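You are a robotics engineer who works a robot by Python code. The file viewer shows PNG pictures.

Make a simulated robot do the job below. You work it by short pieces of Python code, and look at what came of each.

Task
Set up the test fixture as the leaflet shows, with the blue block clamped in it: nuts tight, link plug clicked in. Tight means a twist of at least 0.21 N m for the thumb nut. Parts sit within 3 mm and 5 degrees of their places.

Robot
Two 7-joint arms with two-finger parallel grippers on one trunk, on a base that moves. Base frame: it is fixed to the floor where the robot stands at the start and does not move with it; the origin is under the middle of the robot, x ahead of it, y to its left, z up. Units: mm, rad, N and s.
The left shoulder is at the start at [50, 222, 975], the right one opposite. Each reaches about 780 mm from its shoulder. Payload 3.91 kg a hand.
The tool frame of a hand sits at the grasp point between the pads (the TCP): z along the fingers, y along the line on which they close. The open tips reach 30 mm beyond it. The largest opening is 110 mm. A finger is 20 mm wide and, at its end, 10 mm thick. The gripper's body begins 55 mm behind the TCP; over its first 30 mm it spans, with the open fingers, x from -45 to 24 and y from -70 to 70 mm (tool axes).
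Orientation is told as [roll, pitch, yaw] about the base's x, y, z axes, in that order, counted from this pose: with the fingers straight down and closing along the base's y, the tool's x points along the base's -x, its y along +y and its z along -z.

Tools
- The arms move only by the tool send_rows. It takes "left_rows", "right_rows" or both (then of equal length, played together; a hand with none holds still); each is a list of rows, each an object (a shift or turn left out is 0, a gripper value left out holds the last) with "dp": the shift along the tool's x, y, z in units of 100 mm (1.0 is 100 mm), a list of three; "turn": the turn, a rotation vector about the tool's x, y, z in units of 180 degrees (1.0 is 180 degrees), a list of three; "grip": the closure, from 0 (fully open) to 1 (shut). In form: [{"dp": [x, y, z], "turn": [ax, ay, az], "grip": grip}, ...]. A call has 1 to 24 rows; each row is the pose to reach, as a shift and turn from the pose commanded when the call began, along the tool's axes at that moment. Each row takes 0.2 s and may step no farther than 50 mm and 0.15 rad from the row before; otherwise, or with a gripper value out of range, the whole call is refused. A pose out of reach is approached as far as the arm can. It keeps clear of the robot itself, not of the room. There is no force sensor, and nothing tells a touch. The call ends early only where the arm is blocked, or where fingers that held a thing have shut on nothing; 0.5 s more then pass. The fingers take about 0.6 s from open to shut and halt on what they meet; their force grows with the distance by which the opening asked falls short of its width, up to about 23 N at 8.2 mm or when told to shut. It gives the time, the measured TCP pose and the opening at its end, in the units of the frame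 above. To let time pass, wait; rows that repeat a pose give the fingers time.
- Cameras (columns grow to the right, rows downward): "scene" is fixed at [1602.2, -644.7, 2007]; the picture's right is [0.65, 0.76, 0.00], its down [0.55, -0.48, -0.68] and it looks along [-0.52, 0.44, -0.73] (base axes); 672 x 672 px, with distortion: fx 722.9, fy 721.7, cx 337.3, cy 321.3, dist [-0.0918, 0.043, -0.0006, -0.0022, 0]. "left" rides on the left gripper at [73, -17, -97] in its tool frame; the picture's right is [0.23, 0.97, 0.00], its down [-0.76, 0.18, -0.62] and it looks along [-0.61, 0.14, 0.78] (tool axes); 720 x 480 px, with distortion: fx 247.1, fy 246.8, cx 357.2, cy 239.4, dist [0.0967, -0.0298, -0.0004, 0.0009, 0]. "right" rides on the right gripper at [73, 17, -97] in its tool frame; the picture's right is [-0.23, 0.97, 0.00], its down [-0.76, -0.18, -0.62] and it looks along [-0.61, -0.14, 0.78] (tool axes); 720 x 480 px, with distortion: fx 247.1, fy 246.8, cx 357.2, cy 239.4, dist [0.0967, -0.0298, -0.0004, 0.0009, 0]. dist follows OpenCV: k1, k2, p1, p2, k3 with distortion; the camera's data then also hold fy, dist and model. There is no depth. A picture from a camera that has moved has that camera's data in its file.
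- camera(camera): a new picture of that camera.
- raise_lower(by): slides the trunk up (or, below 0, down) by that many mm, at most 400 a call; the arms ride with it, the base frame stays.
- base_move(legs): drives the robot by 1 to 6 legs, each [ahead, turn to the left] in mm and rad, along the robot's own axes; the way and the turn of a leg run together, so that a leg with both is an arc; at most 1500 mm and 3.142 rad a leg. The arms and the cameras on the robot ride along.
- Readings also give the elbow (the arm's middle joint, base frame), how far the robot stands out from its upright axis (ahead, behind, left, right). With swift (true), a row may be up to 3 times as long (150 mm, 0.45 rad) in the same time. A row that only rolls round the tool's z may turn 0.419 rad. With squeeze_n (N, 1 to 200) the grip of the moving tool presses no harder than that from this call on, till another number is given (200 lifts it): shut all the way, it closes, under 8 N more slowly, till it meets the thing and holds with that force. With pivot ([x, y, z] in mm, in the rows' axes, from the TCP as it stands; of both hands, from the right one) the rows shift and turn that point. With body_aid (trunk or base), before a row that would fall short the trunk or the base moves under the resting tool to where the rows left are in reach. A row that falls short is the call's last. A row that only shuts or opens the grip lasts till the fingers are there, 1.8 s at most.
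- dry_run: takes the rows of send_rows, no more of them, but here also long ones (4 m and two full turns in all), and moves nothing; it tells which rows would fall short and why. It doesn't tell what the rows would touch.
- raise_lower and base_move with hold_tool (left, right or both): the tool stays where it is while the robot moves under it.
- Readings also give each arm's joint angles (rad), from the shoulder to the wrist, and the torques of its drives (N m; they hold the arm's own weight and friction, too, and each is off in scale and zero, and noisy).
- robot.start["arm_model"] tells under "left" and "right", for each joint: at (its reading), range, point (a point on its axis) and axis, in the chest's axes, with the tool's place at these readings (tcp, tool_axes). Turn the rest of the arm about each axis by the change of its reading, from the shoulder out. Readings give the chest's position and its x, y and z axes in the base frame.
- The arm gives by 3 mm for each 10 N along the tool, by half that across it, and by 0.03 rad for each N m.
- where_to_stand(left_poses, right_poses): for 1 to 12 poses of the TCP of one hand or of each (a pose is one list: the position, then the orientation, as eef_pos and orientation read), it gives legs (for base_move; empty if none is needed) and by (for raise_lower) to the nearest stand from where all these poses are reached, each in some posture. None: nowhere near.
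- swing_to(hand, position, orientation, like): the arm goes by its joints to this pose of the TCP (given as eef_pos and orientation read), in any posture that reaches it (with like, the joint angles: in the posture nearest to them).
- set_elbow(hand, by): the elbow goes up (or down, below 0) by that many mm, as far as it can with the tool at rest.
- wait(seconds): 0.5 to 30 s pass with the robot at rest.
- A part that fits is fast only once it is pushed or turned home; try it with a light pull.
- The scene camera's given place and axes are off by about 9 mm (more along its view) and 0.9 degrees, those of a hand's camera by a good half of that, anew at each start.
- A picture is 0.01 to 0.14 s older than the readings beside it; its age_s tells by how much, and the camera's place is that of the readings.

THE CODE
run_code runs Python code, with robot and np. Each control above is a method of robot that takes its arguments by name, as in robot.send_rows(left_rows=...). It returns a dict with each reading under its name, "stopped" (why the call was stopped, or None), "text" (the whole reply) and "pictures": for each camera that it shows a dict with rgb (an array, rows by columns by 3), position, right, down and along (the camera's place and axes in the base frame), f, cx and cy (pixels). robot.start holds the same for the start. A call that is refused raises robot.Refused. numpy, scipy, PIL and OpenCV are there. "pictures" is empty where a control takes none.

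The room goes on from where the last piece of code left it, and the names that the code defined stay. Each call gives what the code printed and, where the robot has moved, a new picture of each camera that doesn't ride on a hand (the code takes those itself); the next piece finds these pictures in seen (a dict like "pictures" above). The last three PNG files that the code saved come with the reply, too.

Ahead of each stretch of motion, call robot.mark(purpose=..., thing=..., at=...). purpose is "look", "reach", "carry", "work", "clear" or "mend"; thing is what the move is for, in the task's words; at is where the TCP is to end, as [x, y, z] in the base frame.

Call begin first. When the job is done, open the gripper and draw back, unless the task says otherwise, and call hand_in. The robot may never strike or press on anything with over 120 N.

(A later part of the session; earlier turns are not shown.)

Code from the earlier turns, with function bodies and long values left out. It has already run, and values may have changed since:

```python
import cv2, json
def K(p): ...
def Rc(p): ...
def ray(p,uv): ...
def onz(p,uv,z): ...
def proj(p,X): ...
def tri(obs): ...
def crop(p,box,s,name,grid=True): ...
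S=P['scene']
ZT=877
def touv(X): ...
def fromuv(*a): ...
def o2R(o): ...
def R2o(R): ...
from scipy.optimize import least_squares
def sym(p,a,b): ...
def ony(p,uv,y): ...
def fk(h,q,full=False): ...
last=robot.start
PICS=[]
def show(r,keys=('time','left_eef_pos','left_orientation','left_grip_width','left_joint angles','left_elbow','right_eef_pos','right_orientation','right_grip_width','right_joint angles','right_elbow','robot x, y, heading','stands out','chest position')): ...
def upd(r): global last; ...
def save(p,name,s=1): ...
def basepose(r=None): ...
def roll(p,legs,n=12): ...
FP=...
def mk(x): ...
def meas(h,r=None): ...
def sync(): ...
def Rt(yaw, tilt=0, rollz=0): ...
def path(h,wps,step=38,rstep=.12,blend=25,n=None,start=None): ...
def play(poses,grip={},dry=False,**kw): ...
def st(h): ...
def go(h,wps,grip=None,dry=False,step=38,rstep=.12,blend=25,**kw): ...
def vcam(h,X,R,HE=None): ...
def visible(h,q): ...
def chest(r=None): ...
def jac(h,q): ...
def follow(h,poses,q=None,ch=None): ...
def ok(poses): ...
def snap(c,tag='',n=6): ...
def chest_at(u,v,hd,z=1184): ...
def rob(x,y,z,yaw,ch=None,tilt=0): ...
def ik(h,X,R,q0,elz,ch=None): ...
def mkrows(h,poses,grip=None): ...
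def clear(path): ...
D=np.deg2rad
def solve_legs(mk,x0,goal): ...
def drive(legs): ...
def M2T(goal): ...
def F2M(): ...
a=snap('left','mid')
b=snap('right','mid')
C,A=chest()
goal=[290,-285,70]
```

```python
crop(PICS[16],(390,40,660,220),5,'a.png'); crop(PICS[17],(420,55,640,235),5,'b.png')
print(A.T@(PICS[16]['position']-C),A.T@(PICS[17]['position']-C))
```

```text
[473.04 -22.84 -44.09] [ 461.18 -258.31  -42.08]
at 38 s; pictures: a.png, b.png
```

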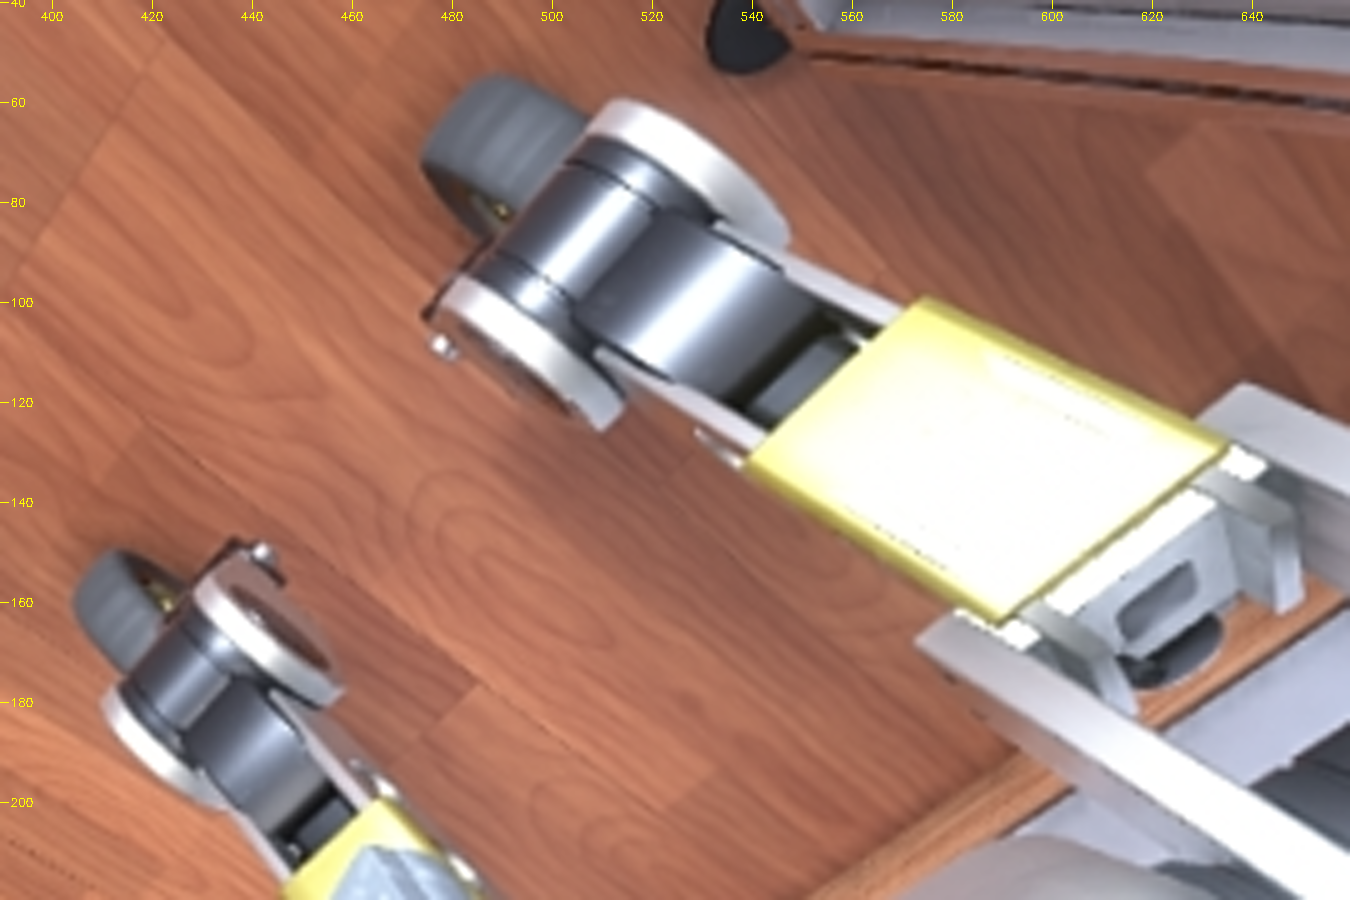

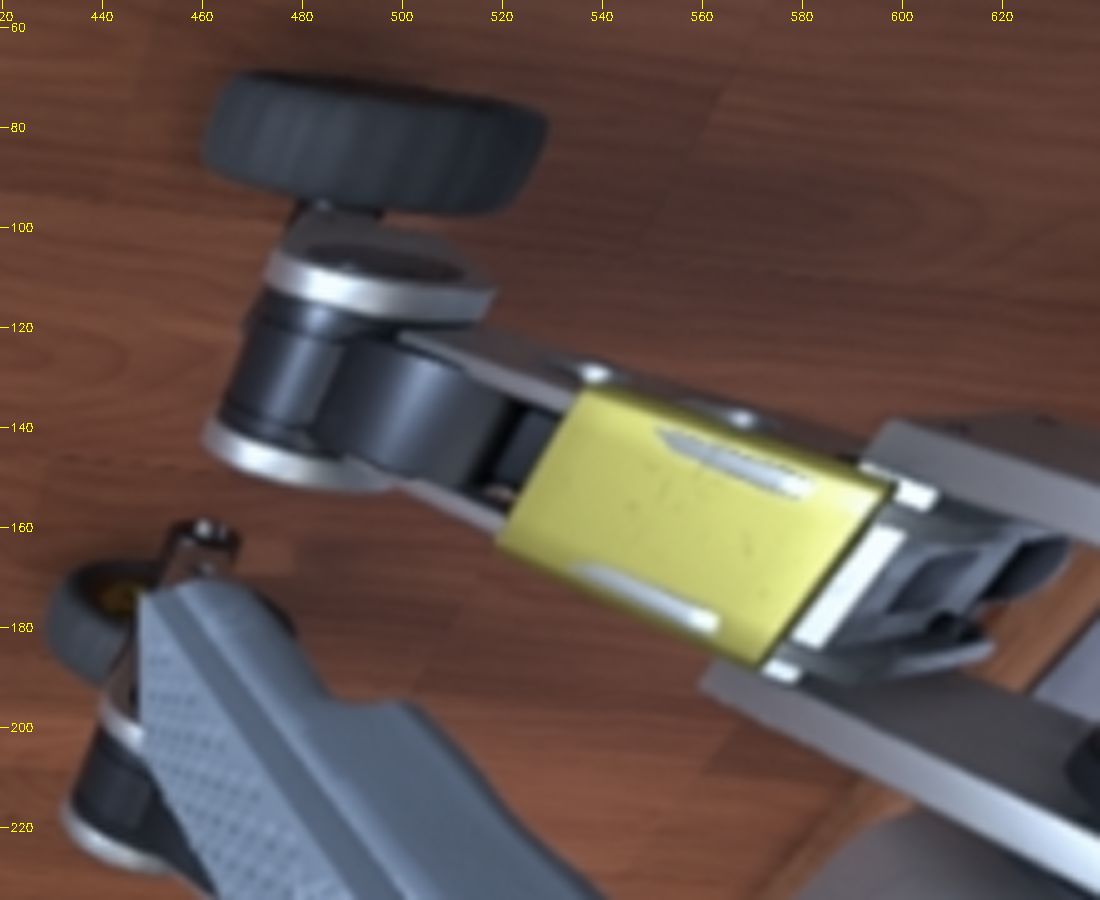

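```python
def rb(X): return A.T@(X-C)+[0,0,C[2]]
for n,a,b in[('yellow lo out',(574,99),(537,131)),('yellow lo in',(538,133),(519,163)),('knee front out',(512,60),(474,104)),('knee front in',(477,101),(460,143)),('wheel front in',(474,71),(460,86)),('wheel front out',(487,55),(466,69))]:
    X,e=tri([(PICS[16],a),(PICS[17],b)]); print(n,rb(X),e)
```

```text
yellow lo out [  99.37 -152.51  617.61] [1.5, 1.5]
yellow lo in [ 94.26 -87.58 611.14] [1.9, 1.9]
knee front out [ 169.6  -164.01  458.39] [1.9, 1.9]
knee front in [168.25 -75.   457.41] [0.4, 0.4]
wheel front in [  77.   -159.31   64.63] [1.8, 1.8]
wheel front out [  79.59 -208.89   75.04] [2.0, 2.0]
at 38 s; pictures: none, as the robot has not moved
```

```python
pol=np.array([(182,168),(95,215),(-135,215),(-293,185),(-293,-185),(-135,-215),(95,-215),(182,-168),(182,168)],float)
FP=np.vstack([a+(b-a)*np.linspace(0,1,10)[:,None] for a,b in zip(pol,pol[1:])])
def M2T(goal):
    legs,c=solve_legs(lambda x,p:[[x[0],0],[-300*(np.pi-p[2]),np.pi-p[2]],[x[1],0],[0,D(goal[2])-np.pi]],[-100,-250],np.array(goal))
    assert min(c)>35; drive(legs)
robot.mark(purpose='reach',thing='green board and black nest of the test fixture',at=fromuv(600,80,1045).tolist())
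M2T([290,-290,72]); a=snap('left','T1');b=snap('right','T1'); snap('scene','T1'); save(a,'l.png',2); save(b,'r.png',2); st('left');st('right')
```

```text
legs [[-106.64, 0.0], [-466.26, 1.55], [-294.61, 0.0], [0.0, -1.88]] clear (43, 41) end [ 290.   -290.      1.26]
base [ 273.08 -291.64] 71.0 t 48.7
pic 18 left T1 posspread [0. 0. 0.] diff 1.85
pic 19 right T1 posspread [0. 0. 0.] diff 5.35
pic 20 scene T1 posspread [0. 0. 0.] diff 0.81
left uv [ 377.37  127.56 1043.9 ] err [0. 0. 0.] rot mrad [0. 0. 0.] w 110.1 
   q [2.107, 0.262, -2.084, 1.655, -1.049, 1.215, -0.063] tq [12.43, 1.14, 4.95, -2.28, -0.03, -0.03, -0.04] elbow [ 104.   88. 1325.]
right uv [ 596.11   75.49 1044.2 ] err [0. 0. 0.] rot mrad [0. 0. 0.] w 110.3 
   q [2.117, 0.668, -2.14, 1.745, -1.182, 1.311, 2.126] tq [10.78, -1.66, 7.52, -2.36, 0.04, 0.09, 0.02] elbow [ 731. -172. 1302.]
at 49 s; pictures: scene, l.png, r.png
```

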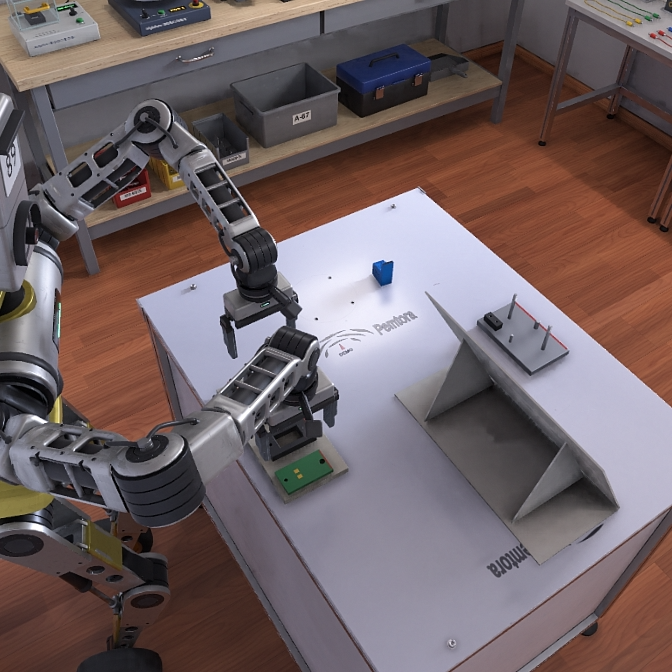

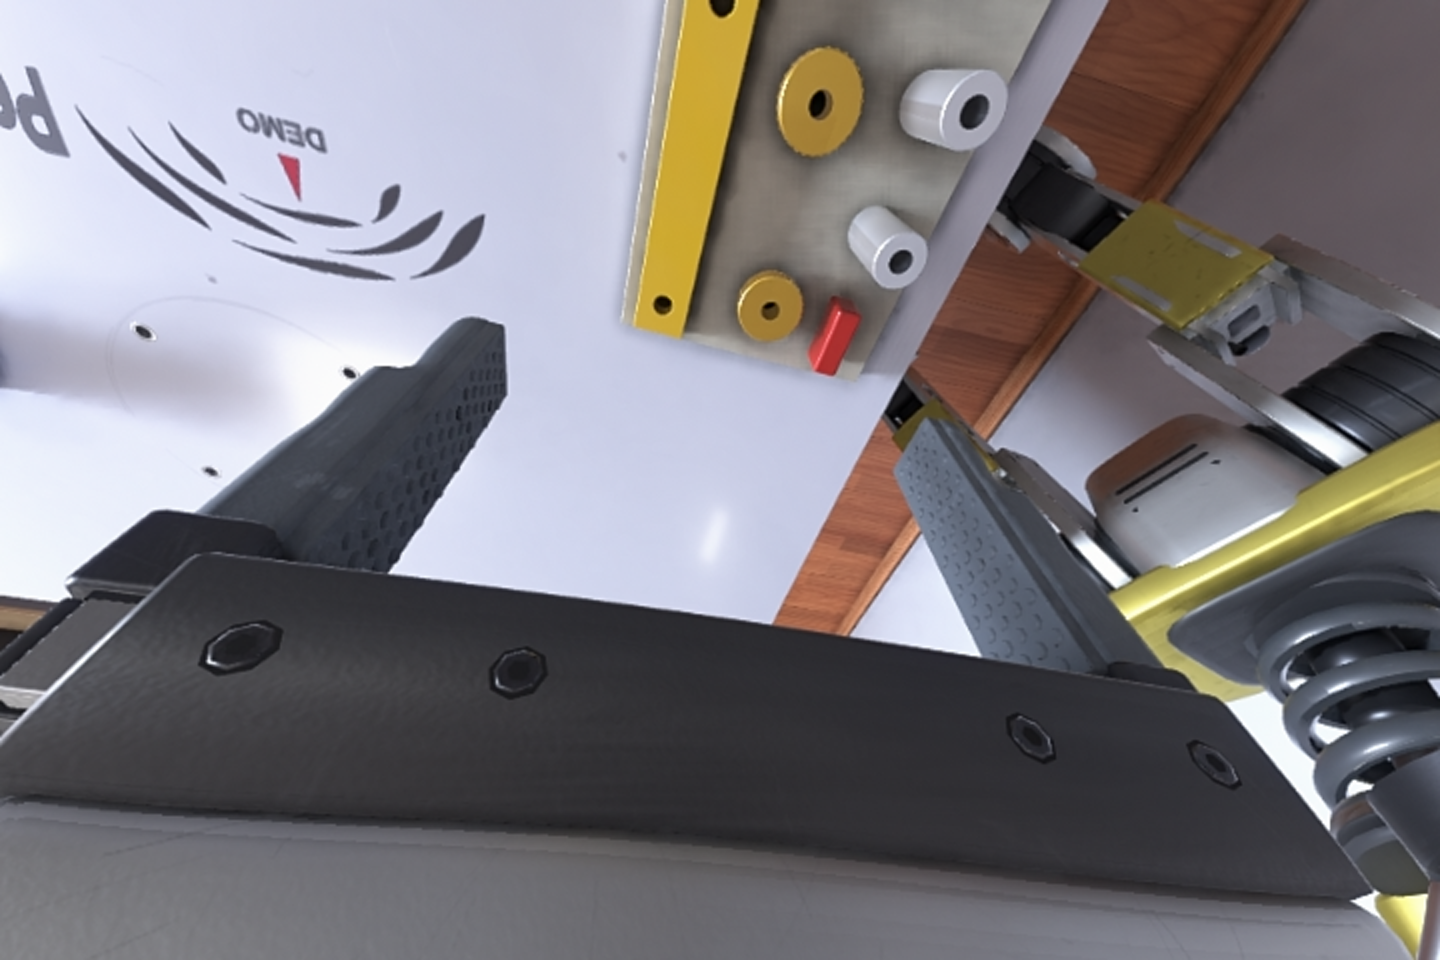

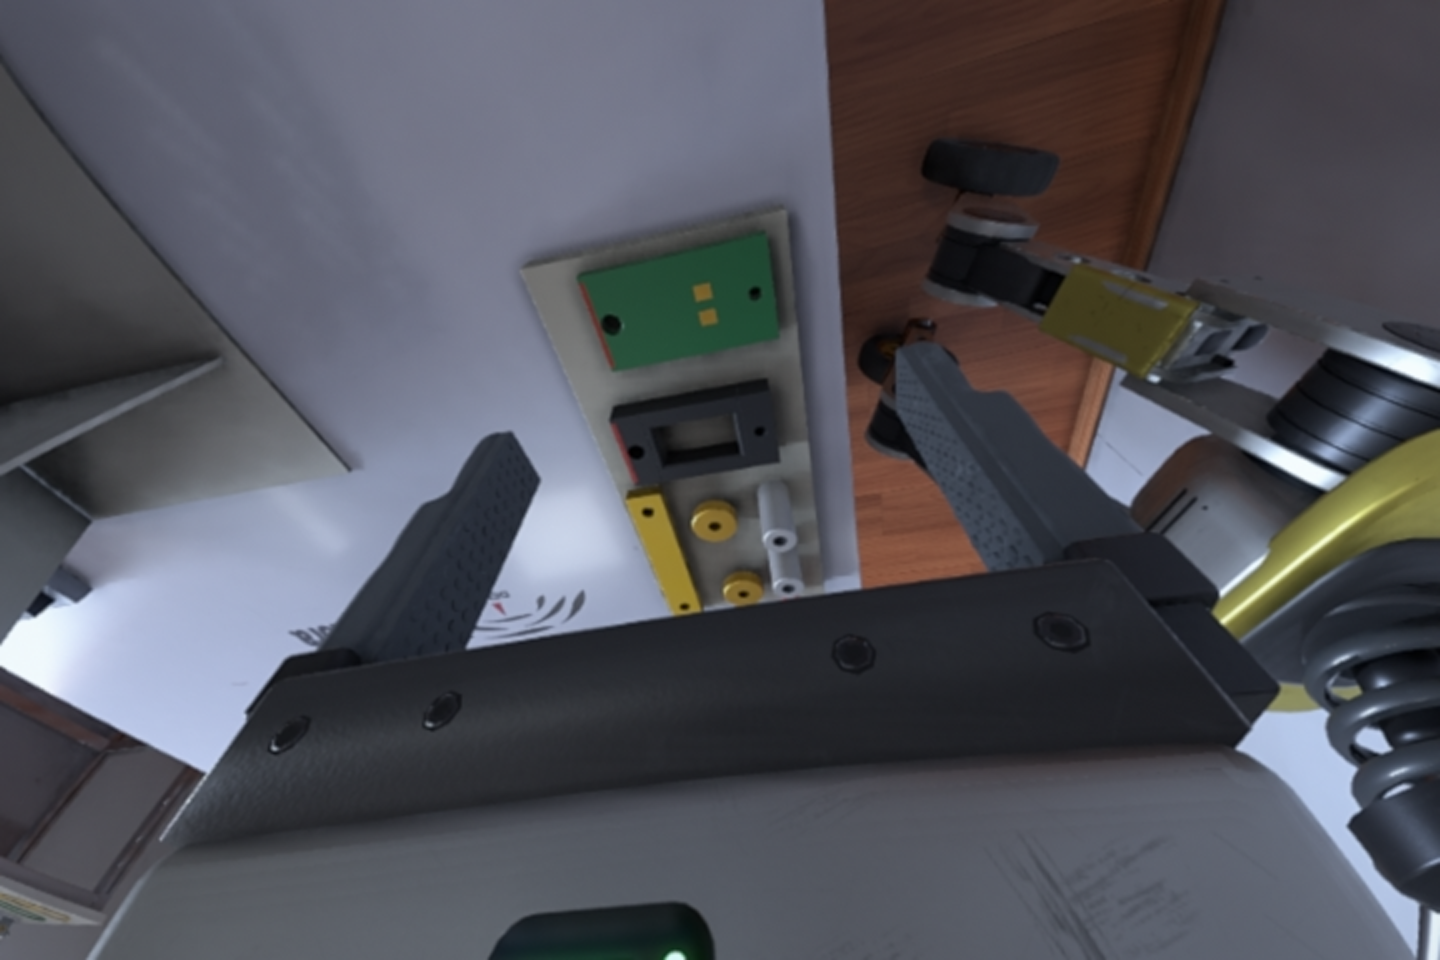

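```python
crop(PICS[12],(225,0,425,190),6,'a.png'); crop(PICS[14],(125,0,395,190),5,'b.png'); crop(PICS[10],(510,140,700,265),7,'c.png')
```

```text
at 49 s; pictures: a.png, b.png, c.png
```

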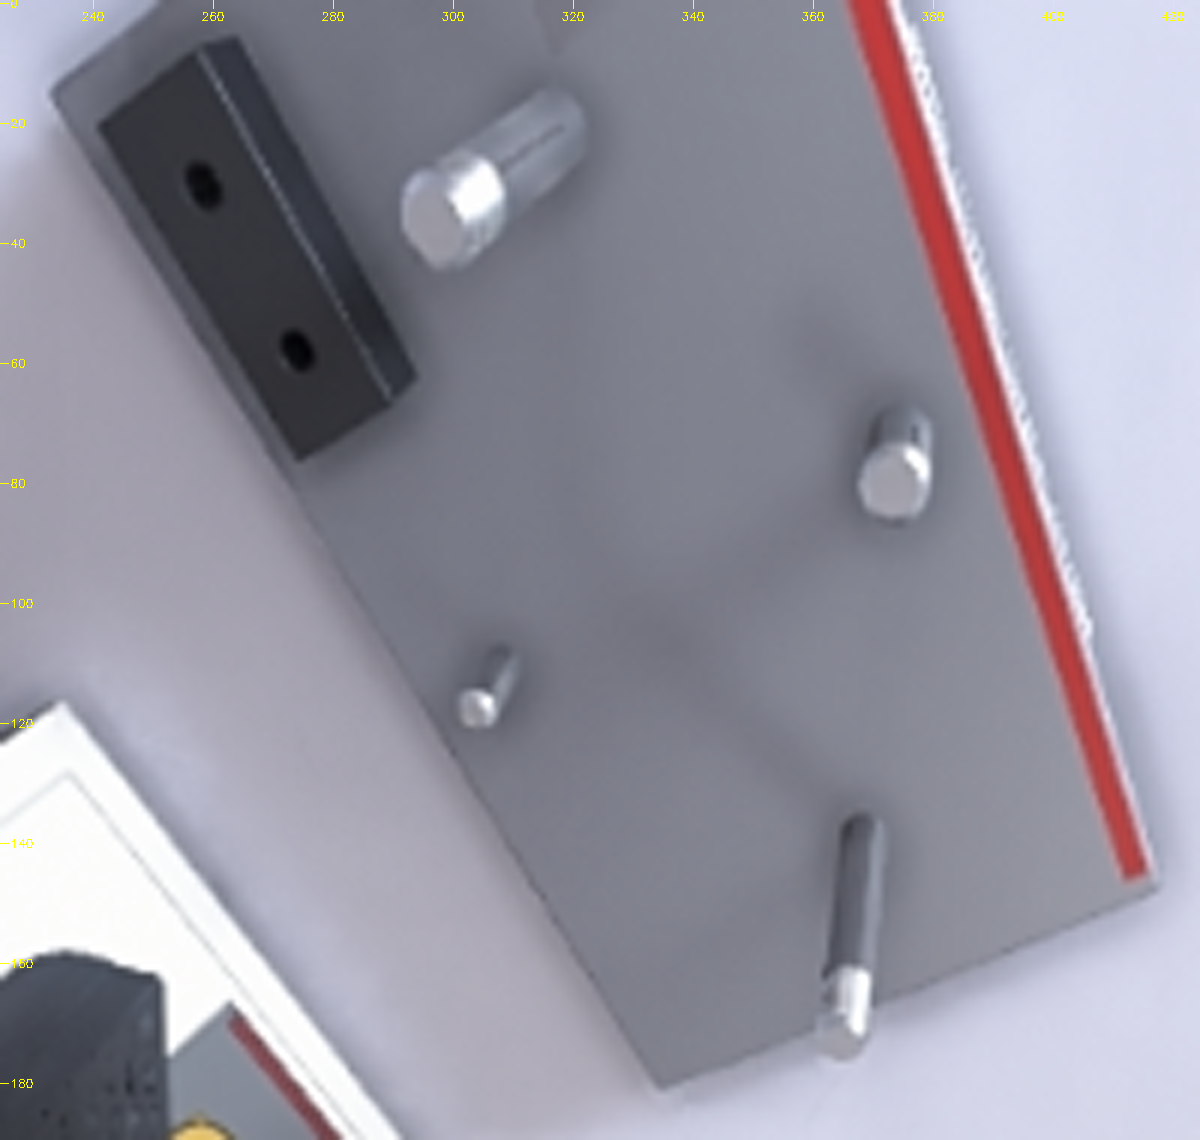

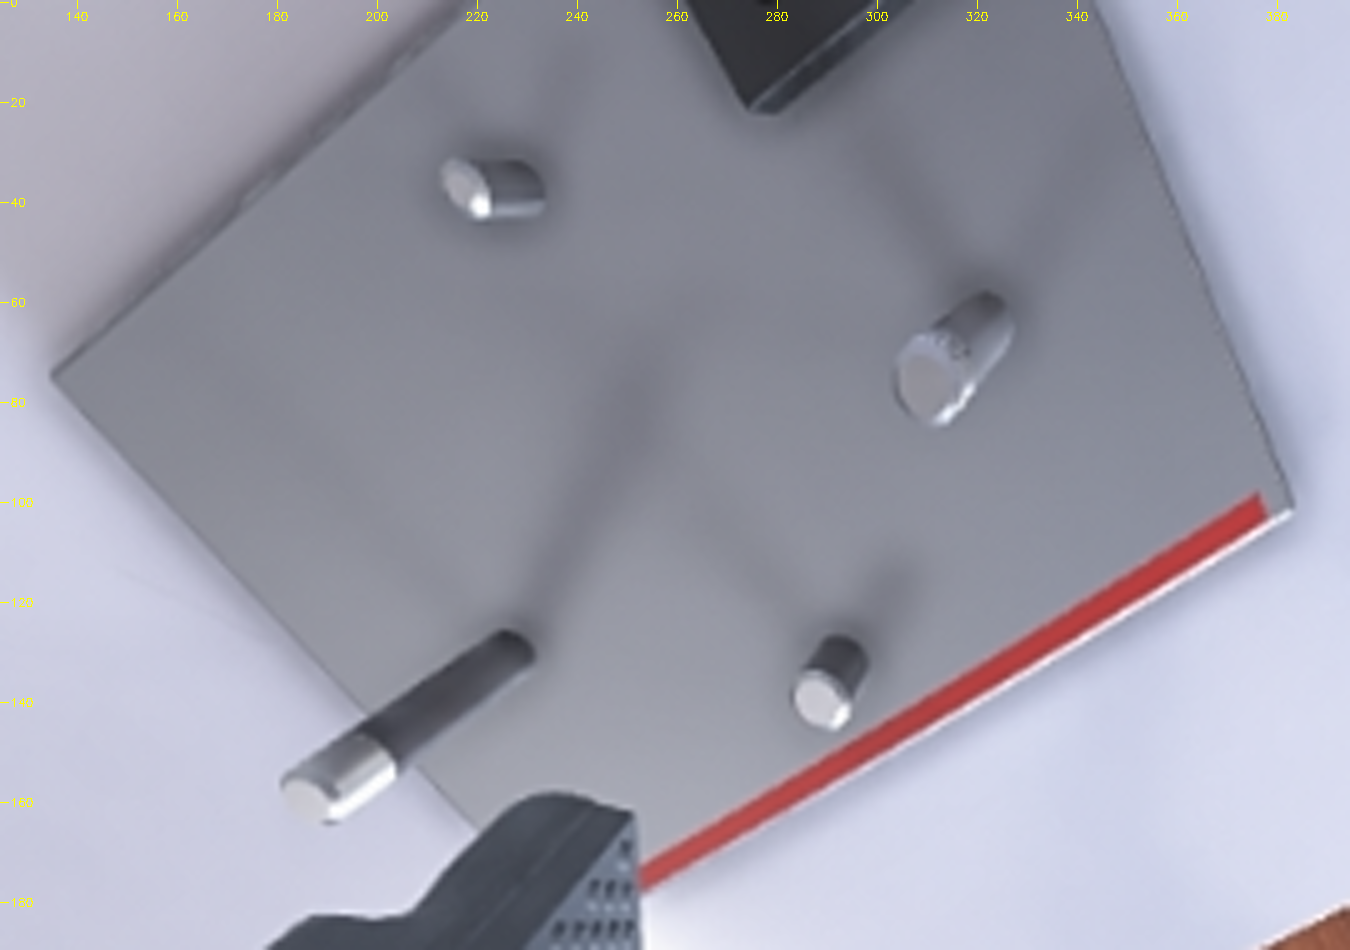

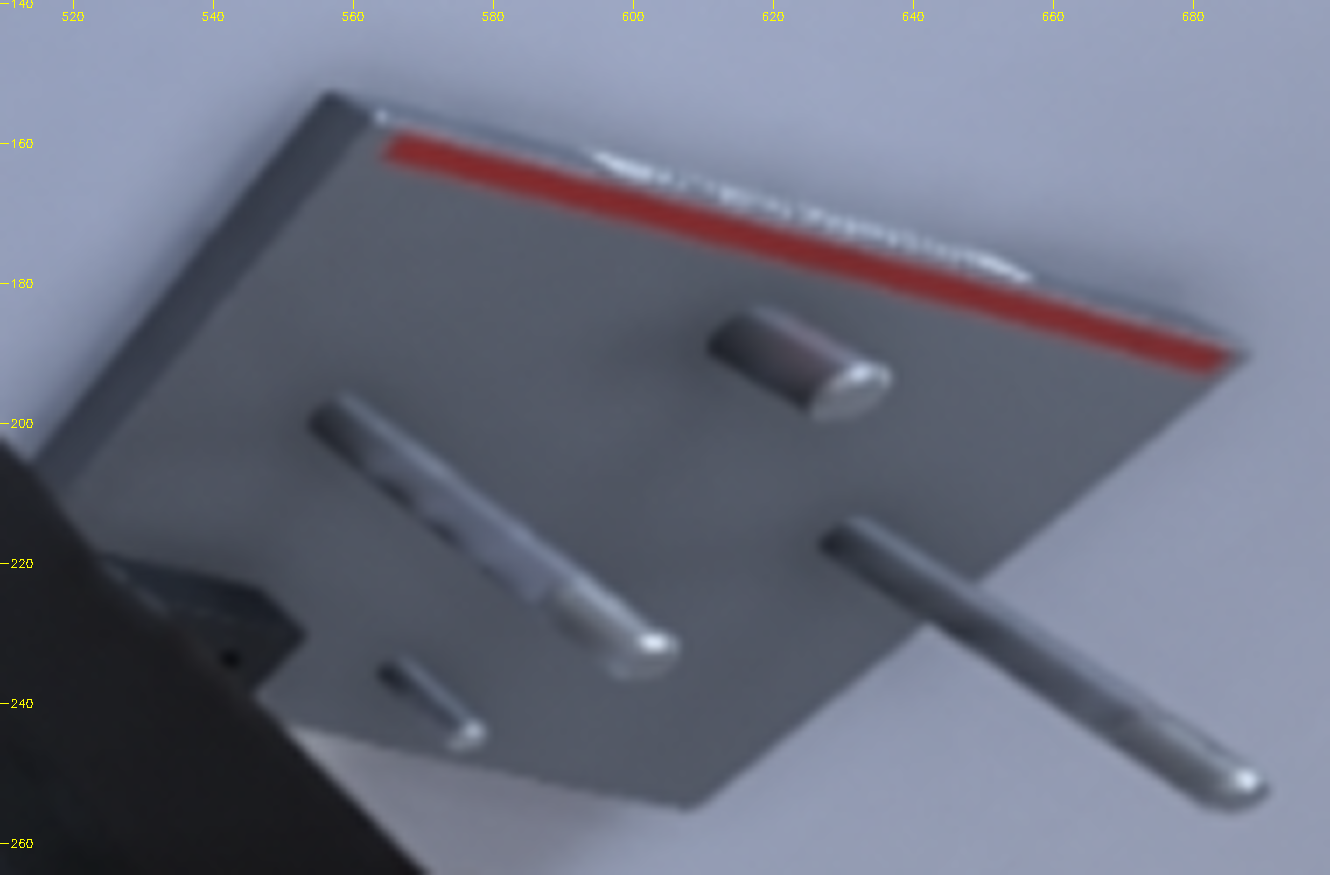

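```python
crop(PICS[18],(300,0,520,200),6,'d.png'); crop(PICS[19],(250,95,430,315),6,'e.png'); crop(PICS[5],(265,150,400,270),8,'f.png')
```

```text
at 49 s; pictures: d.png, e.png, f.png
```

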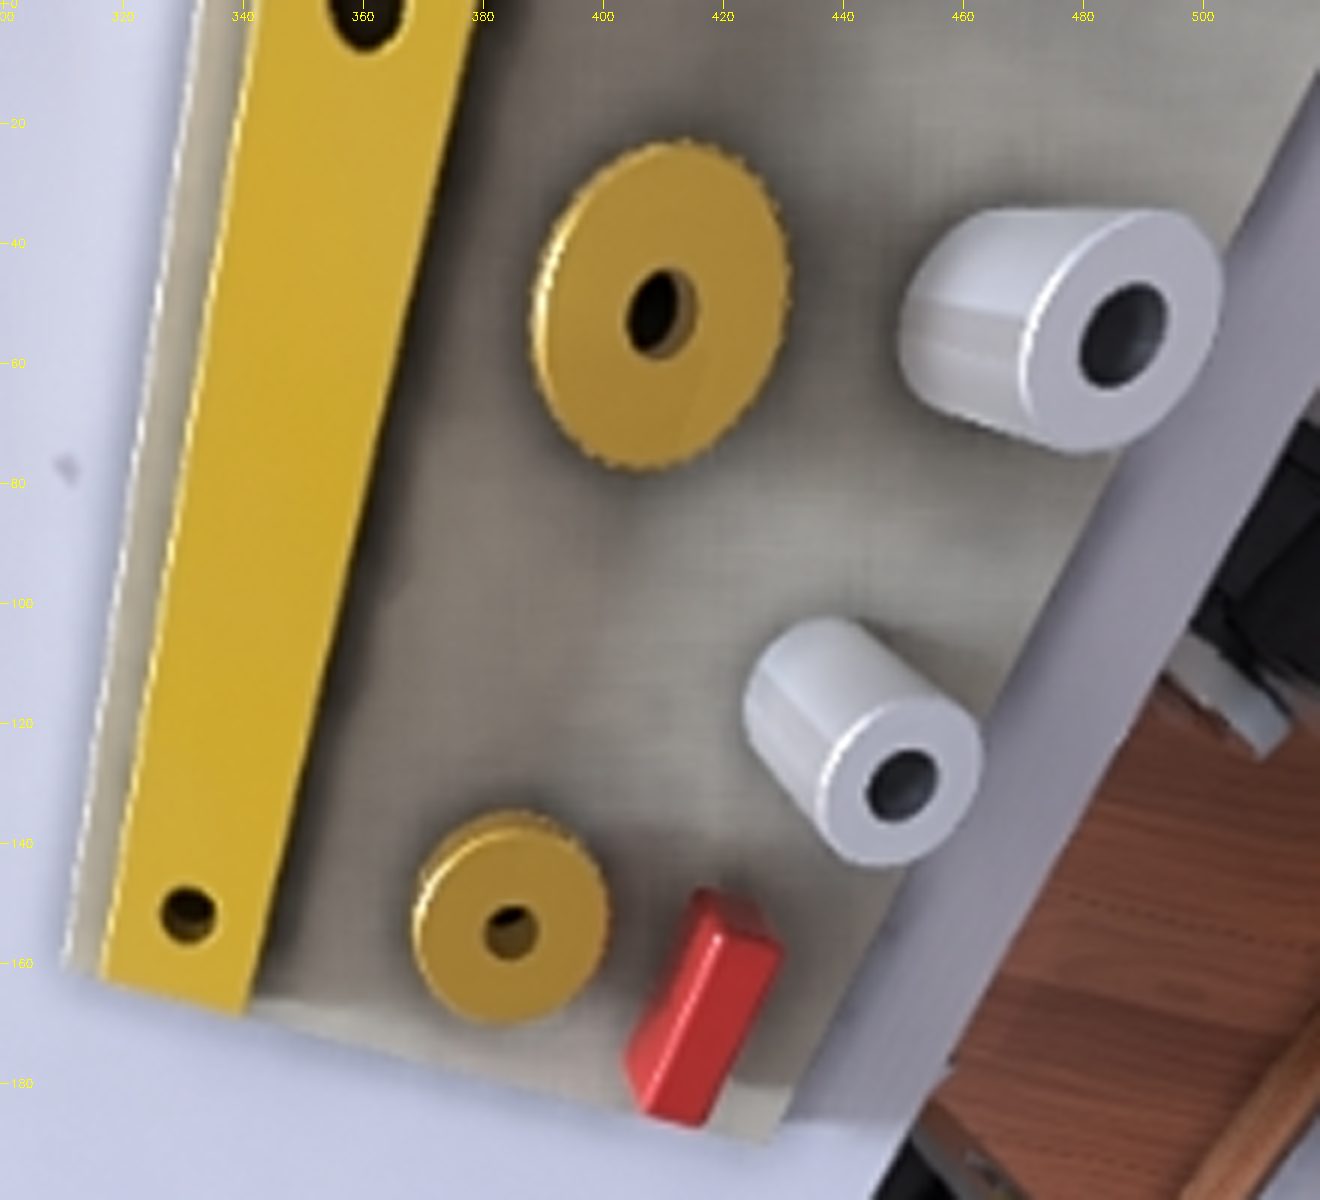

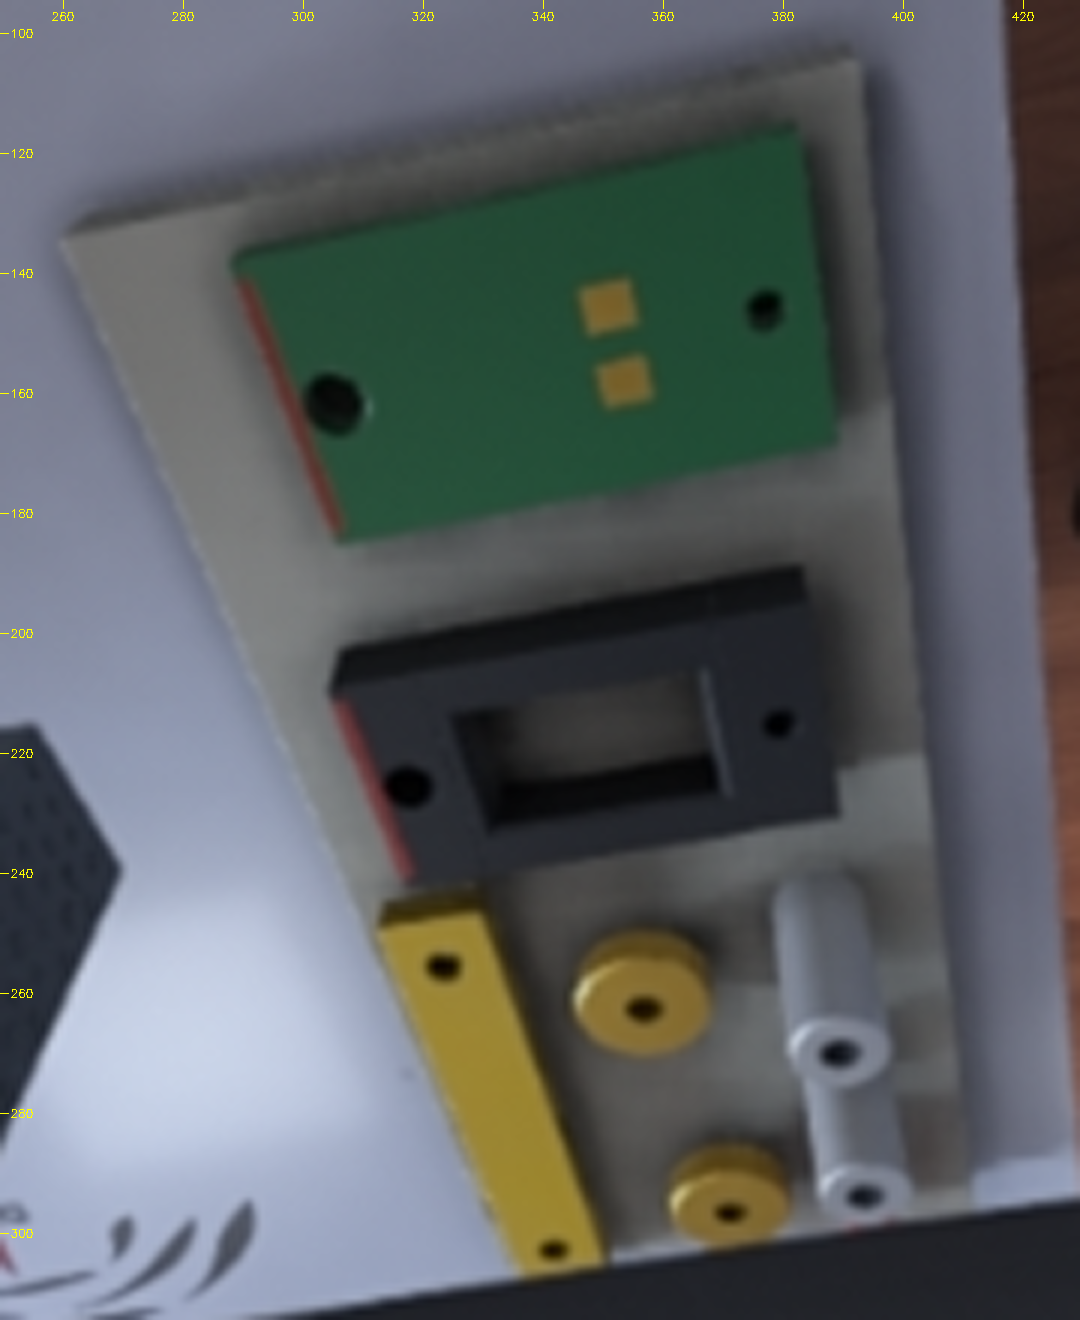

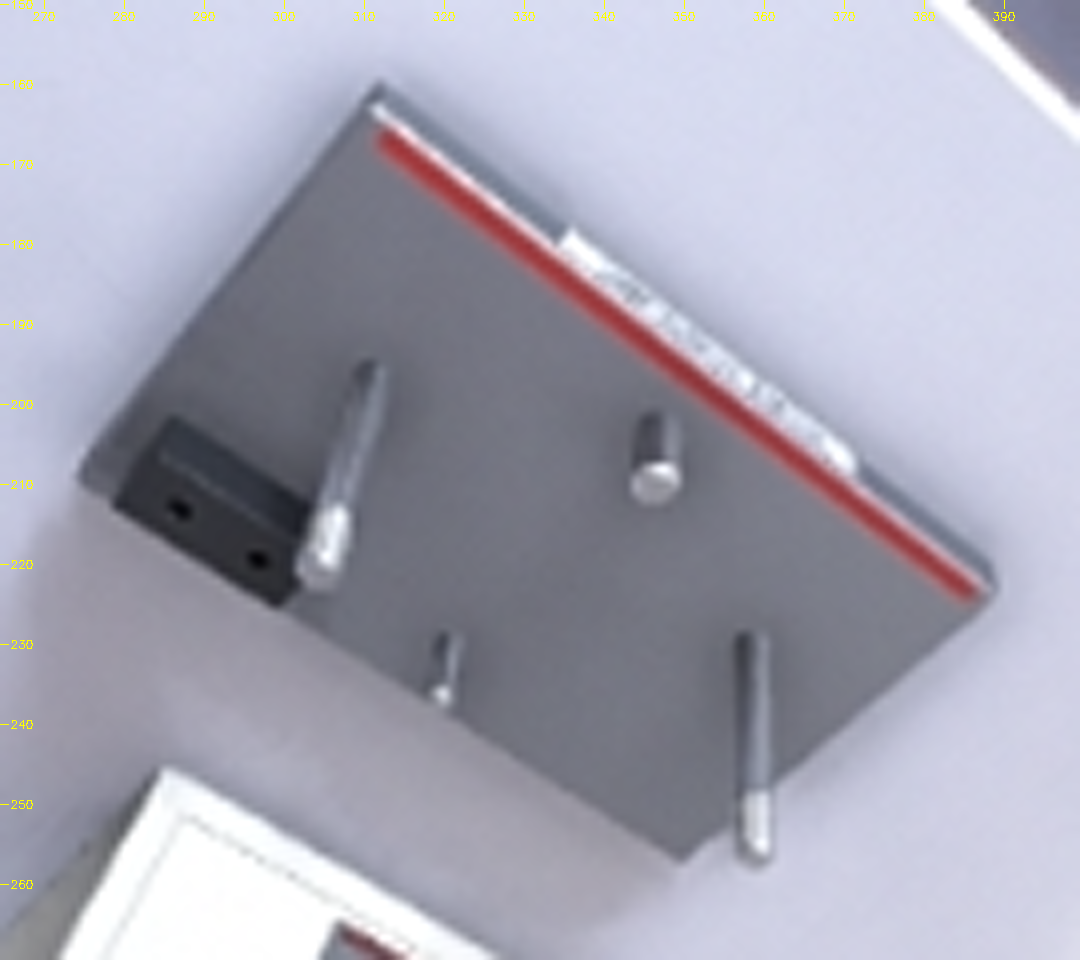

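```python
def tile(items,half,s,cols,name,marks=True):
    T=[]
    for pid,uv,lab in items:
        im=cv2.copyMakeBorder(PICS[pid]['rgb'],60,60,60,60,cv2.BORDER_CONSTANT); x,y=int(round(uv[0])),int(round(uv[1]))
        c=im[y+60-half:y+60+half,x+60-half:x+60+half].astype(float); c=np.clip((c-c.min())/(c.max()-c.min()+1),0,1)**.75*255
        c=cv2.resize(c.astype(np.uint8),None,fx=s,fy=s,interpolation=cv2.INTER_CUBIC)
        if marks: cv2.drawMarker(c,(int((uv[0]-x+half+.5)*s),int((uv[1]-y+half+.5)*s)),(255,0,0),cv2.MARKER_CROSS,10,1)
        cv2.putText(c,f'{pid} {lab}',(3,12),0,.45,(255,0,255),1); T.append(c)
    while len(T)%cols: T.append(T[0]*0)
    save(np.vstack([np.hstack(T[i:i+cols]) for i in range(0,len(T),cols)]),name)
def blob(pid,uv,sr=6,sig=1.3):
    g=PICS[pid]['rgb'].astype(np.float32).mean(2); d=cv2.GaussianBlur(g,(0,0),sig)-cv2.GaussianBlur(g,(0,0),sig*3)
    x,y=int(round(uv[0])),int(round(uv[1])); w=d[y-sr:y+sr+1,x-sr:x+sr+1]; j,i=np.unravel_index(w.argmin(),w.shape); x+=i-sr;y+=j-sr
    f=lambda a,b,c:.5*(a-c)/(a-2*b+c)
    return np.array([x+f(*d[y,x-1:x+2]),y+f(*d[y-1:y+2,x])]),d[y,x]
HS={f'H{i}':blob(11,uv,3,1)[0] for i,uv in enumerate([(294,293),(330,277),(352,302),(316,319)])}
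items=[]
for pid in(1,3,5,9,10,13,15,18):
    for n,uv in HS.items():
        q=proj(PICS[pid],onz(S,uv,ZT))
        if visible(PICS[pid]['cam'],q)[0] and 8<q[0,0]<711 and q[0,1]>8 and (onz(S,uv,ZT)-PICS[pid]['position'])@PICS[pid]['along']>50:
            b,v=blob(pid,q[0],7); items.append((pid,b,n))
tile(items,14,5,10,'a.png'); HITEMS=items
tile([(18,(246,180),'L-'),(18,(460,224),'L+'),(19,(258,228),'R-'),(19,(454,190),'R+')],26,10,2,'b.png',False)
crop(PICS[15],(235,225,365,325),8,'c.png')
```

```text
at 49 s; pictures: a.png, b.png, c.png
```

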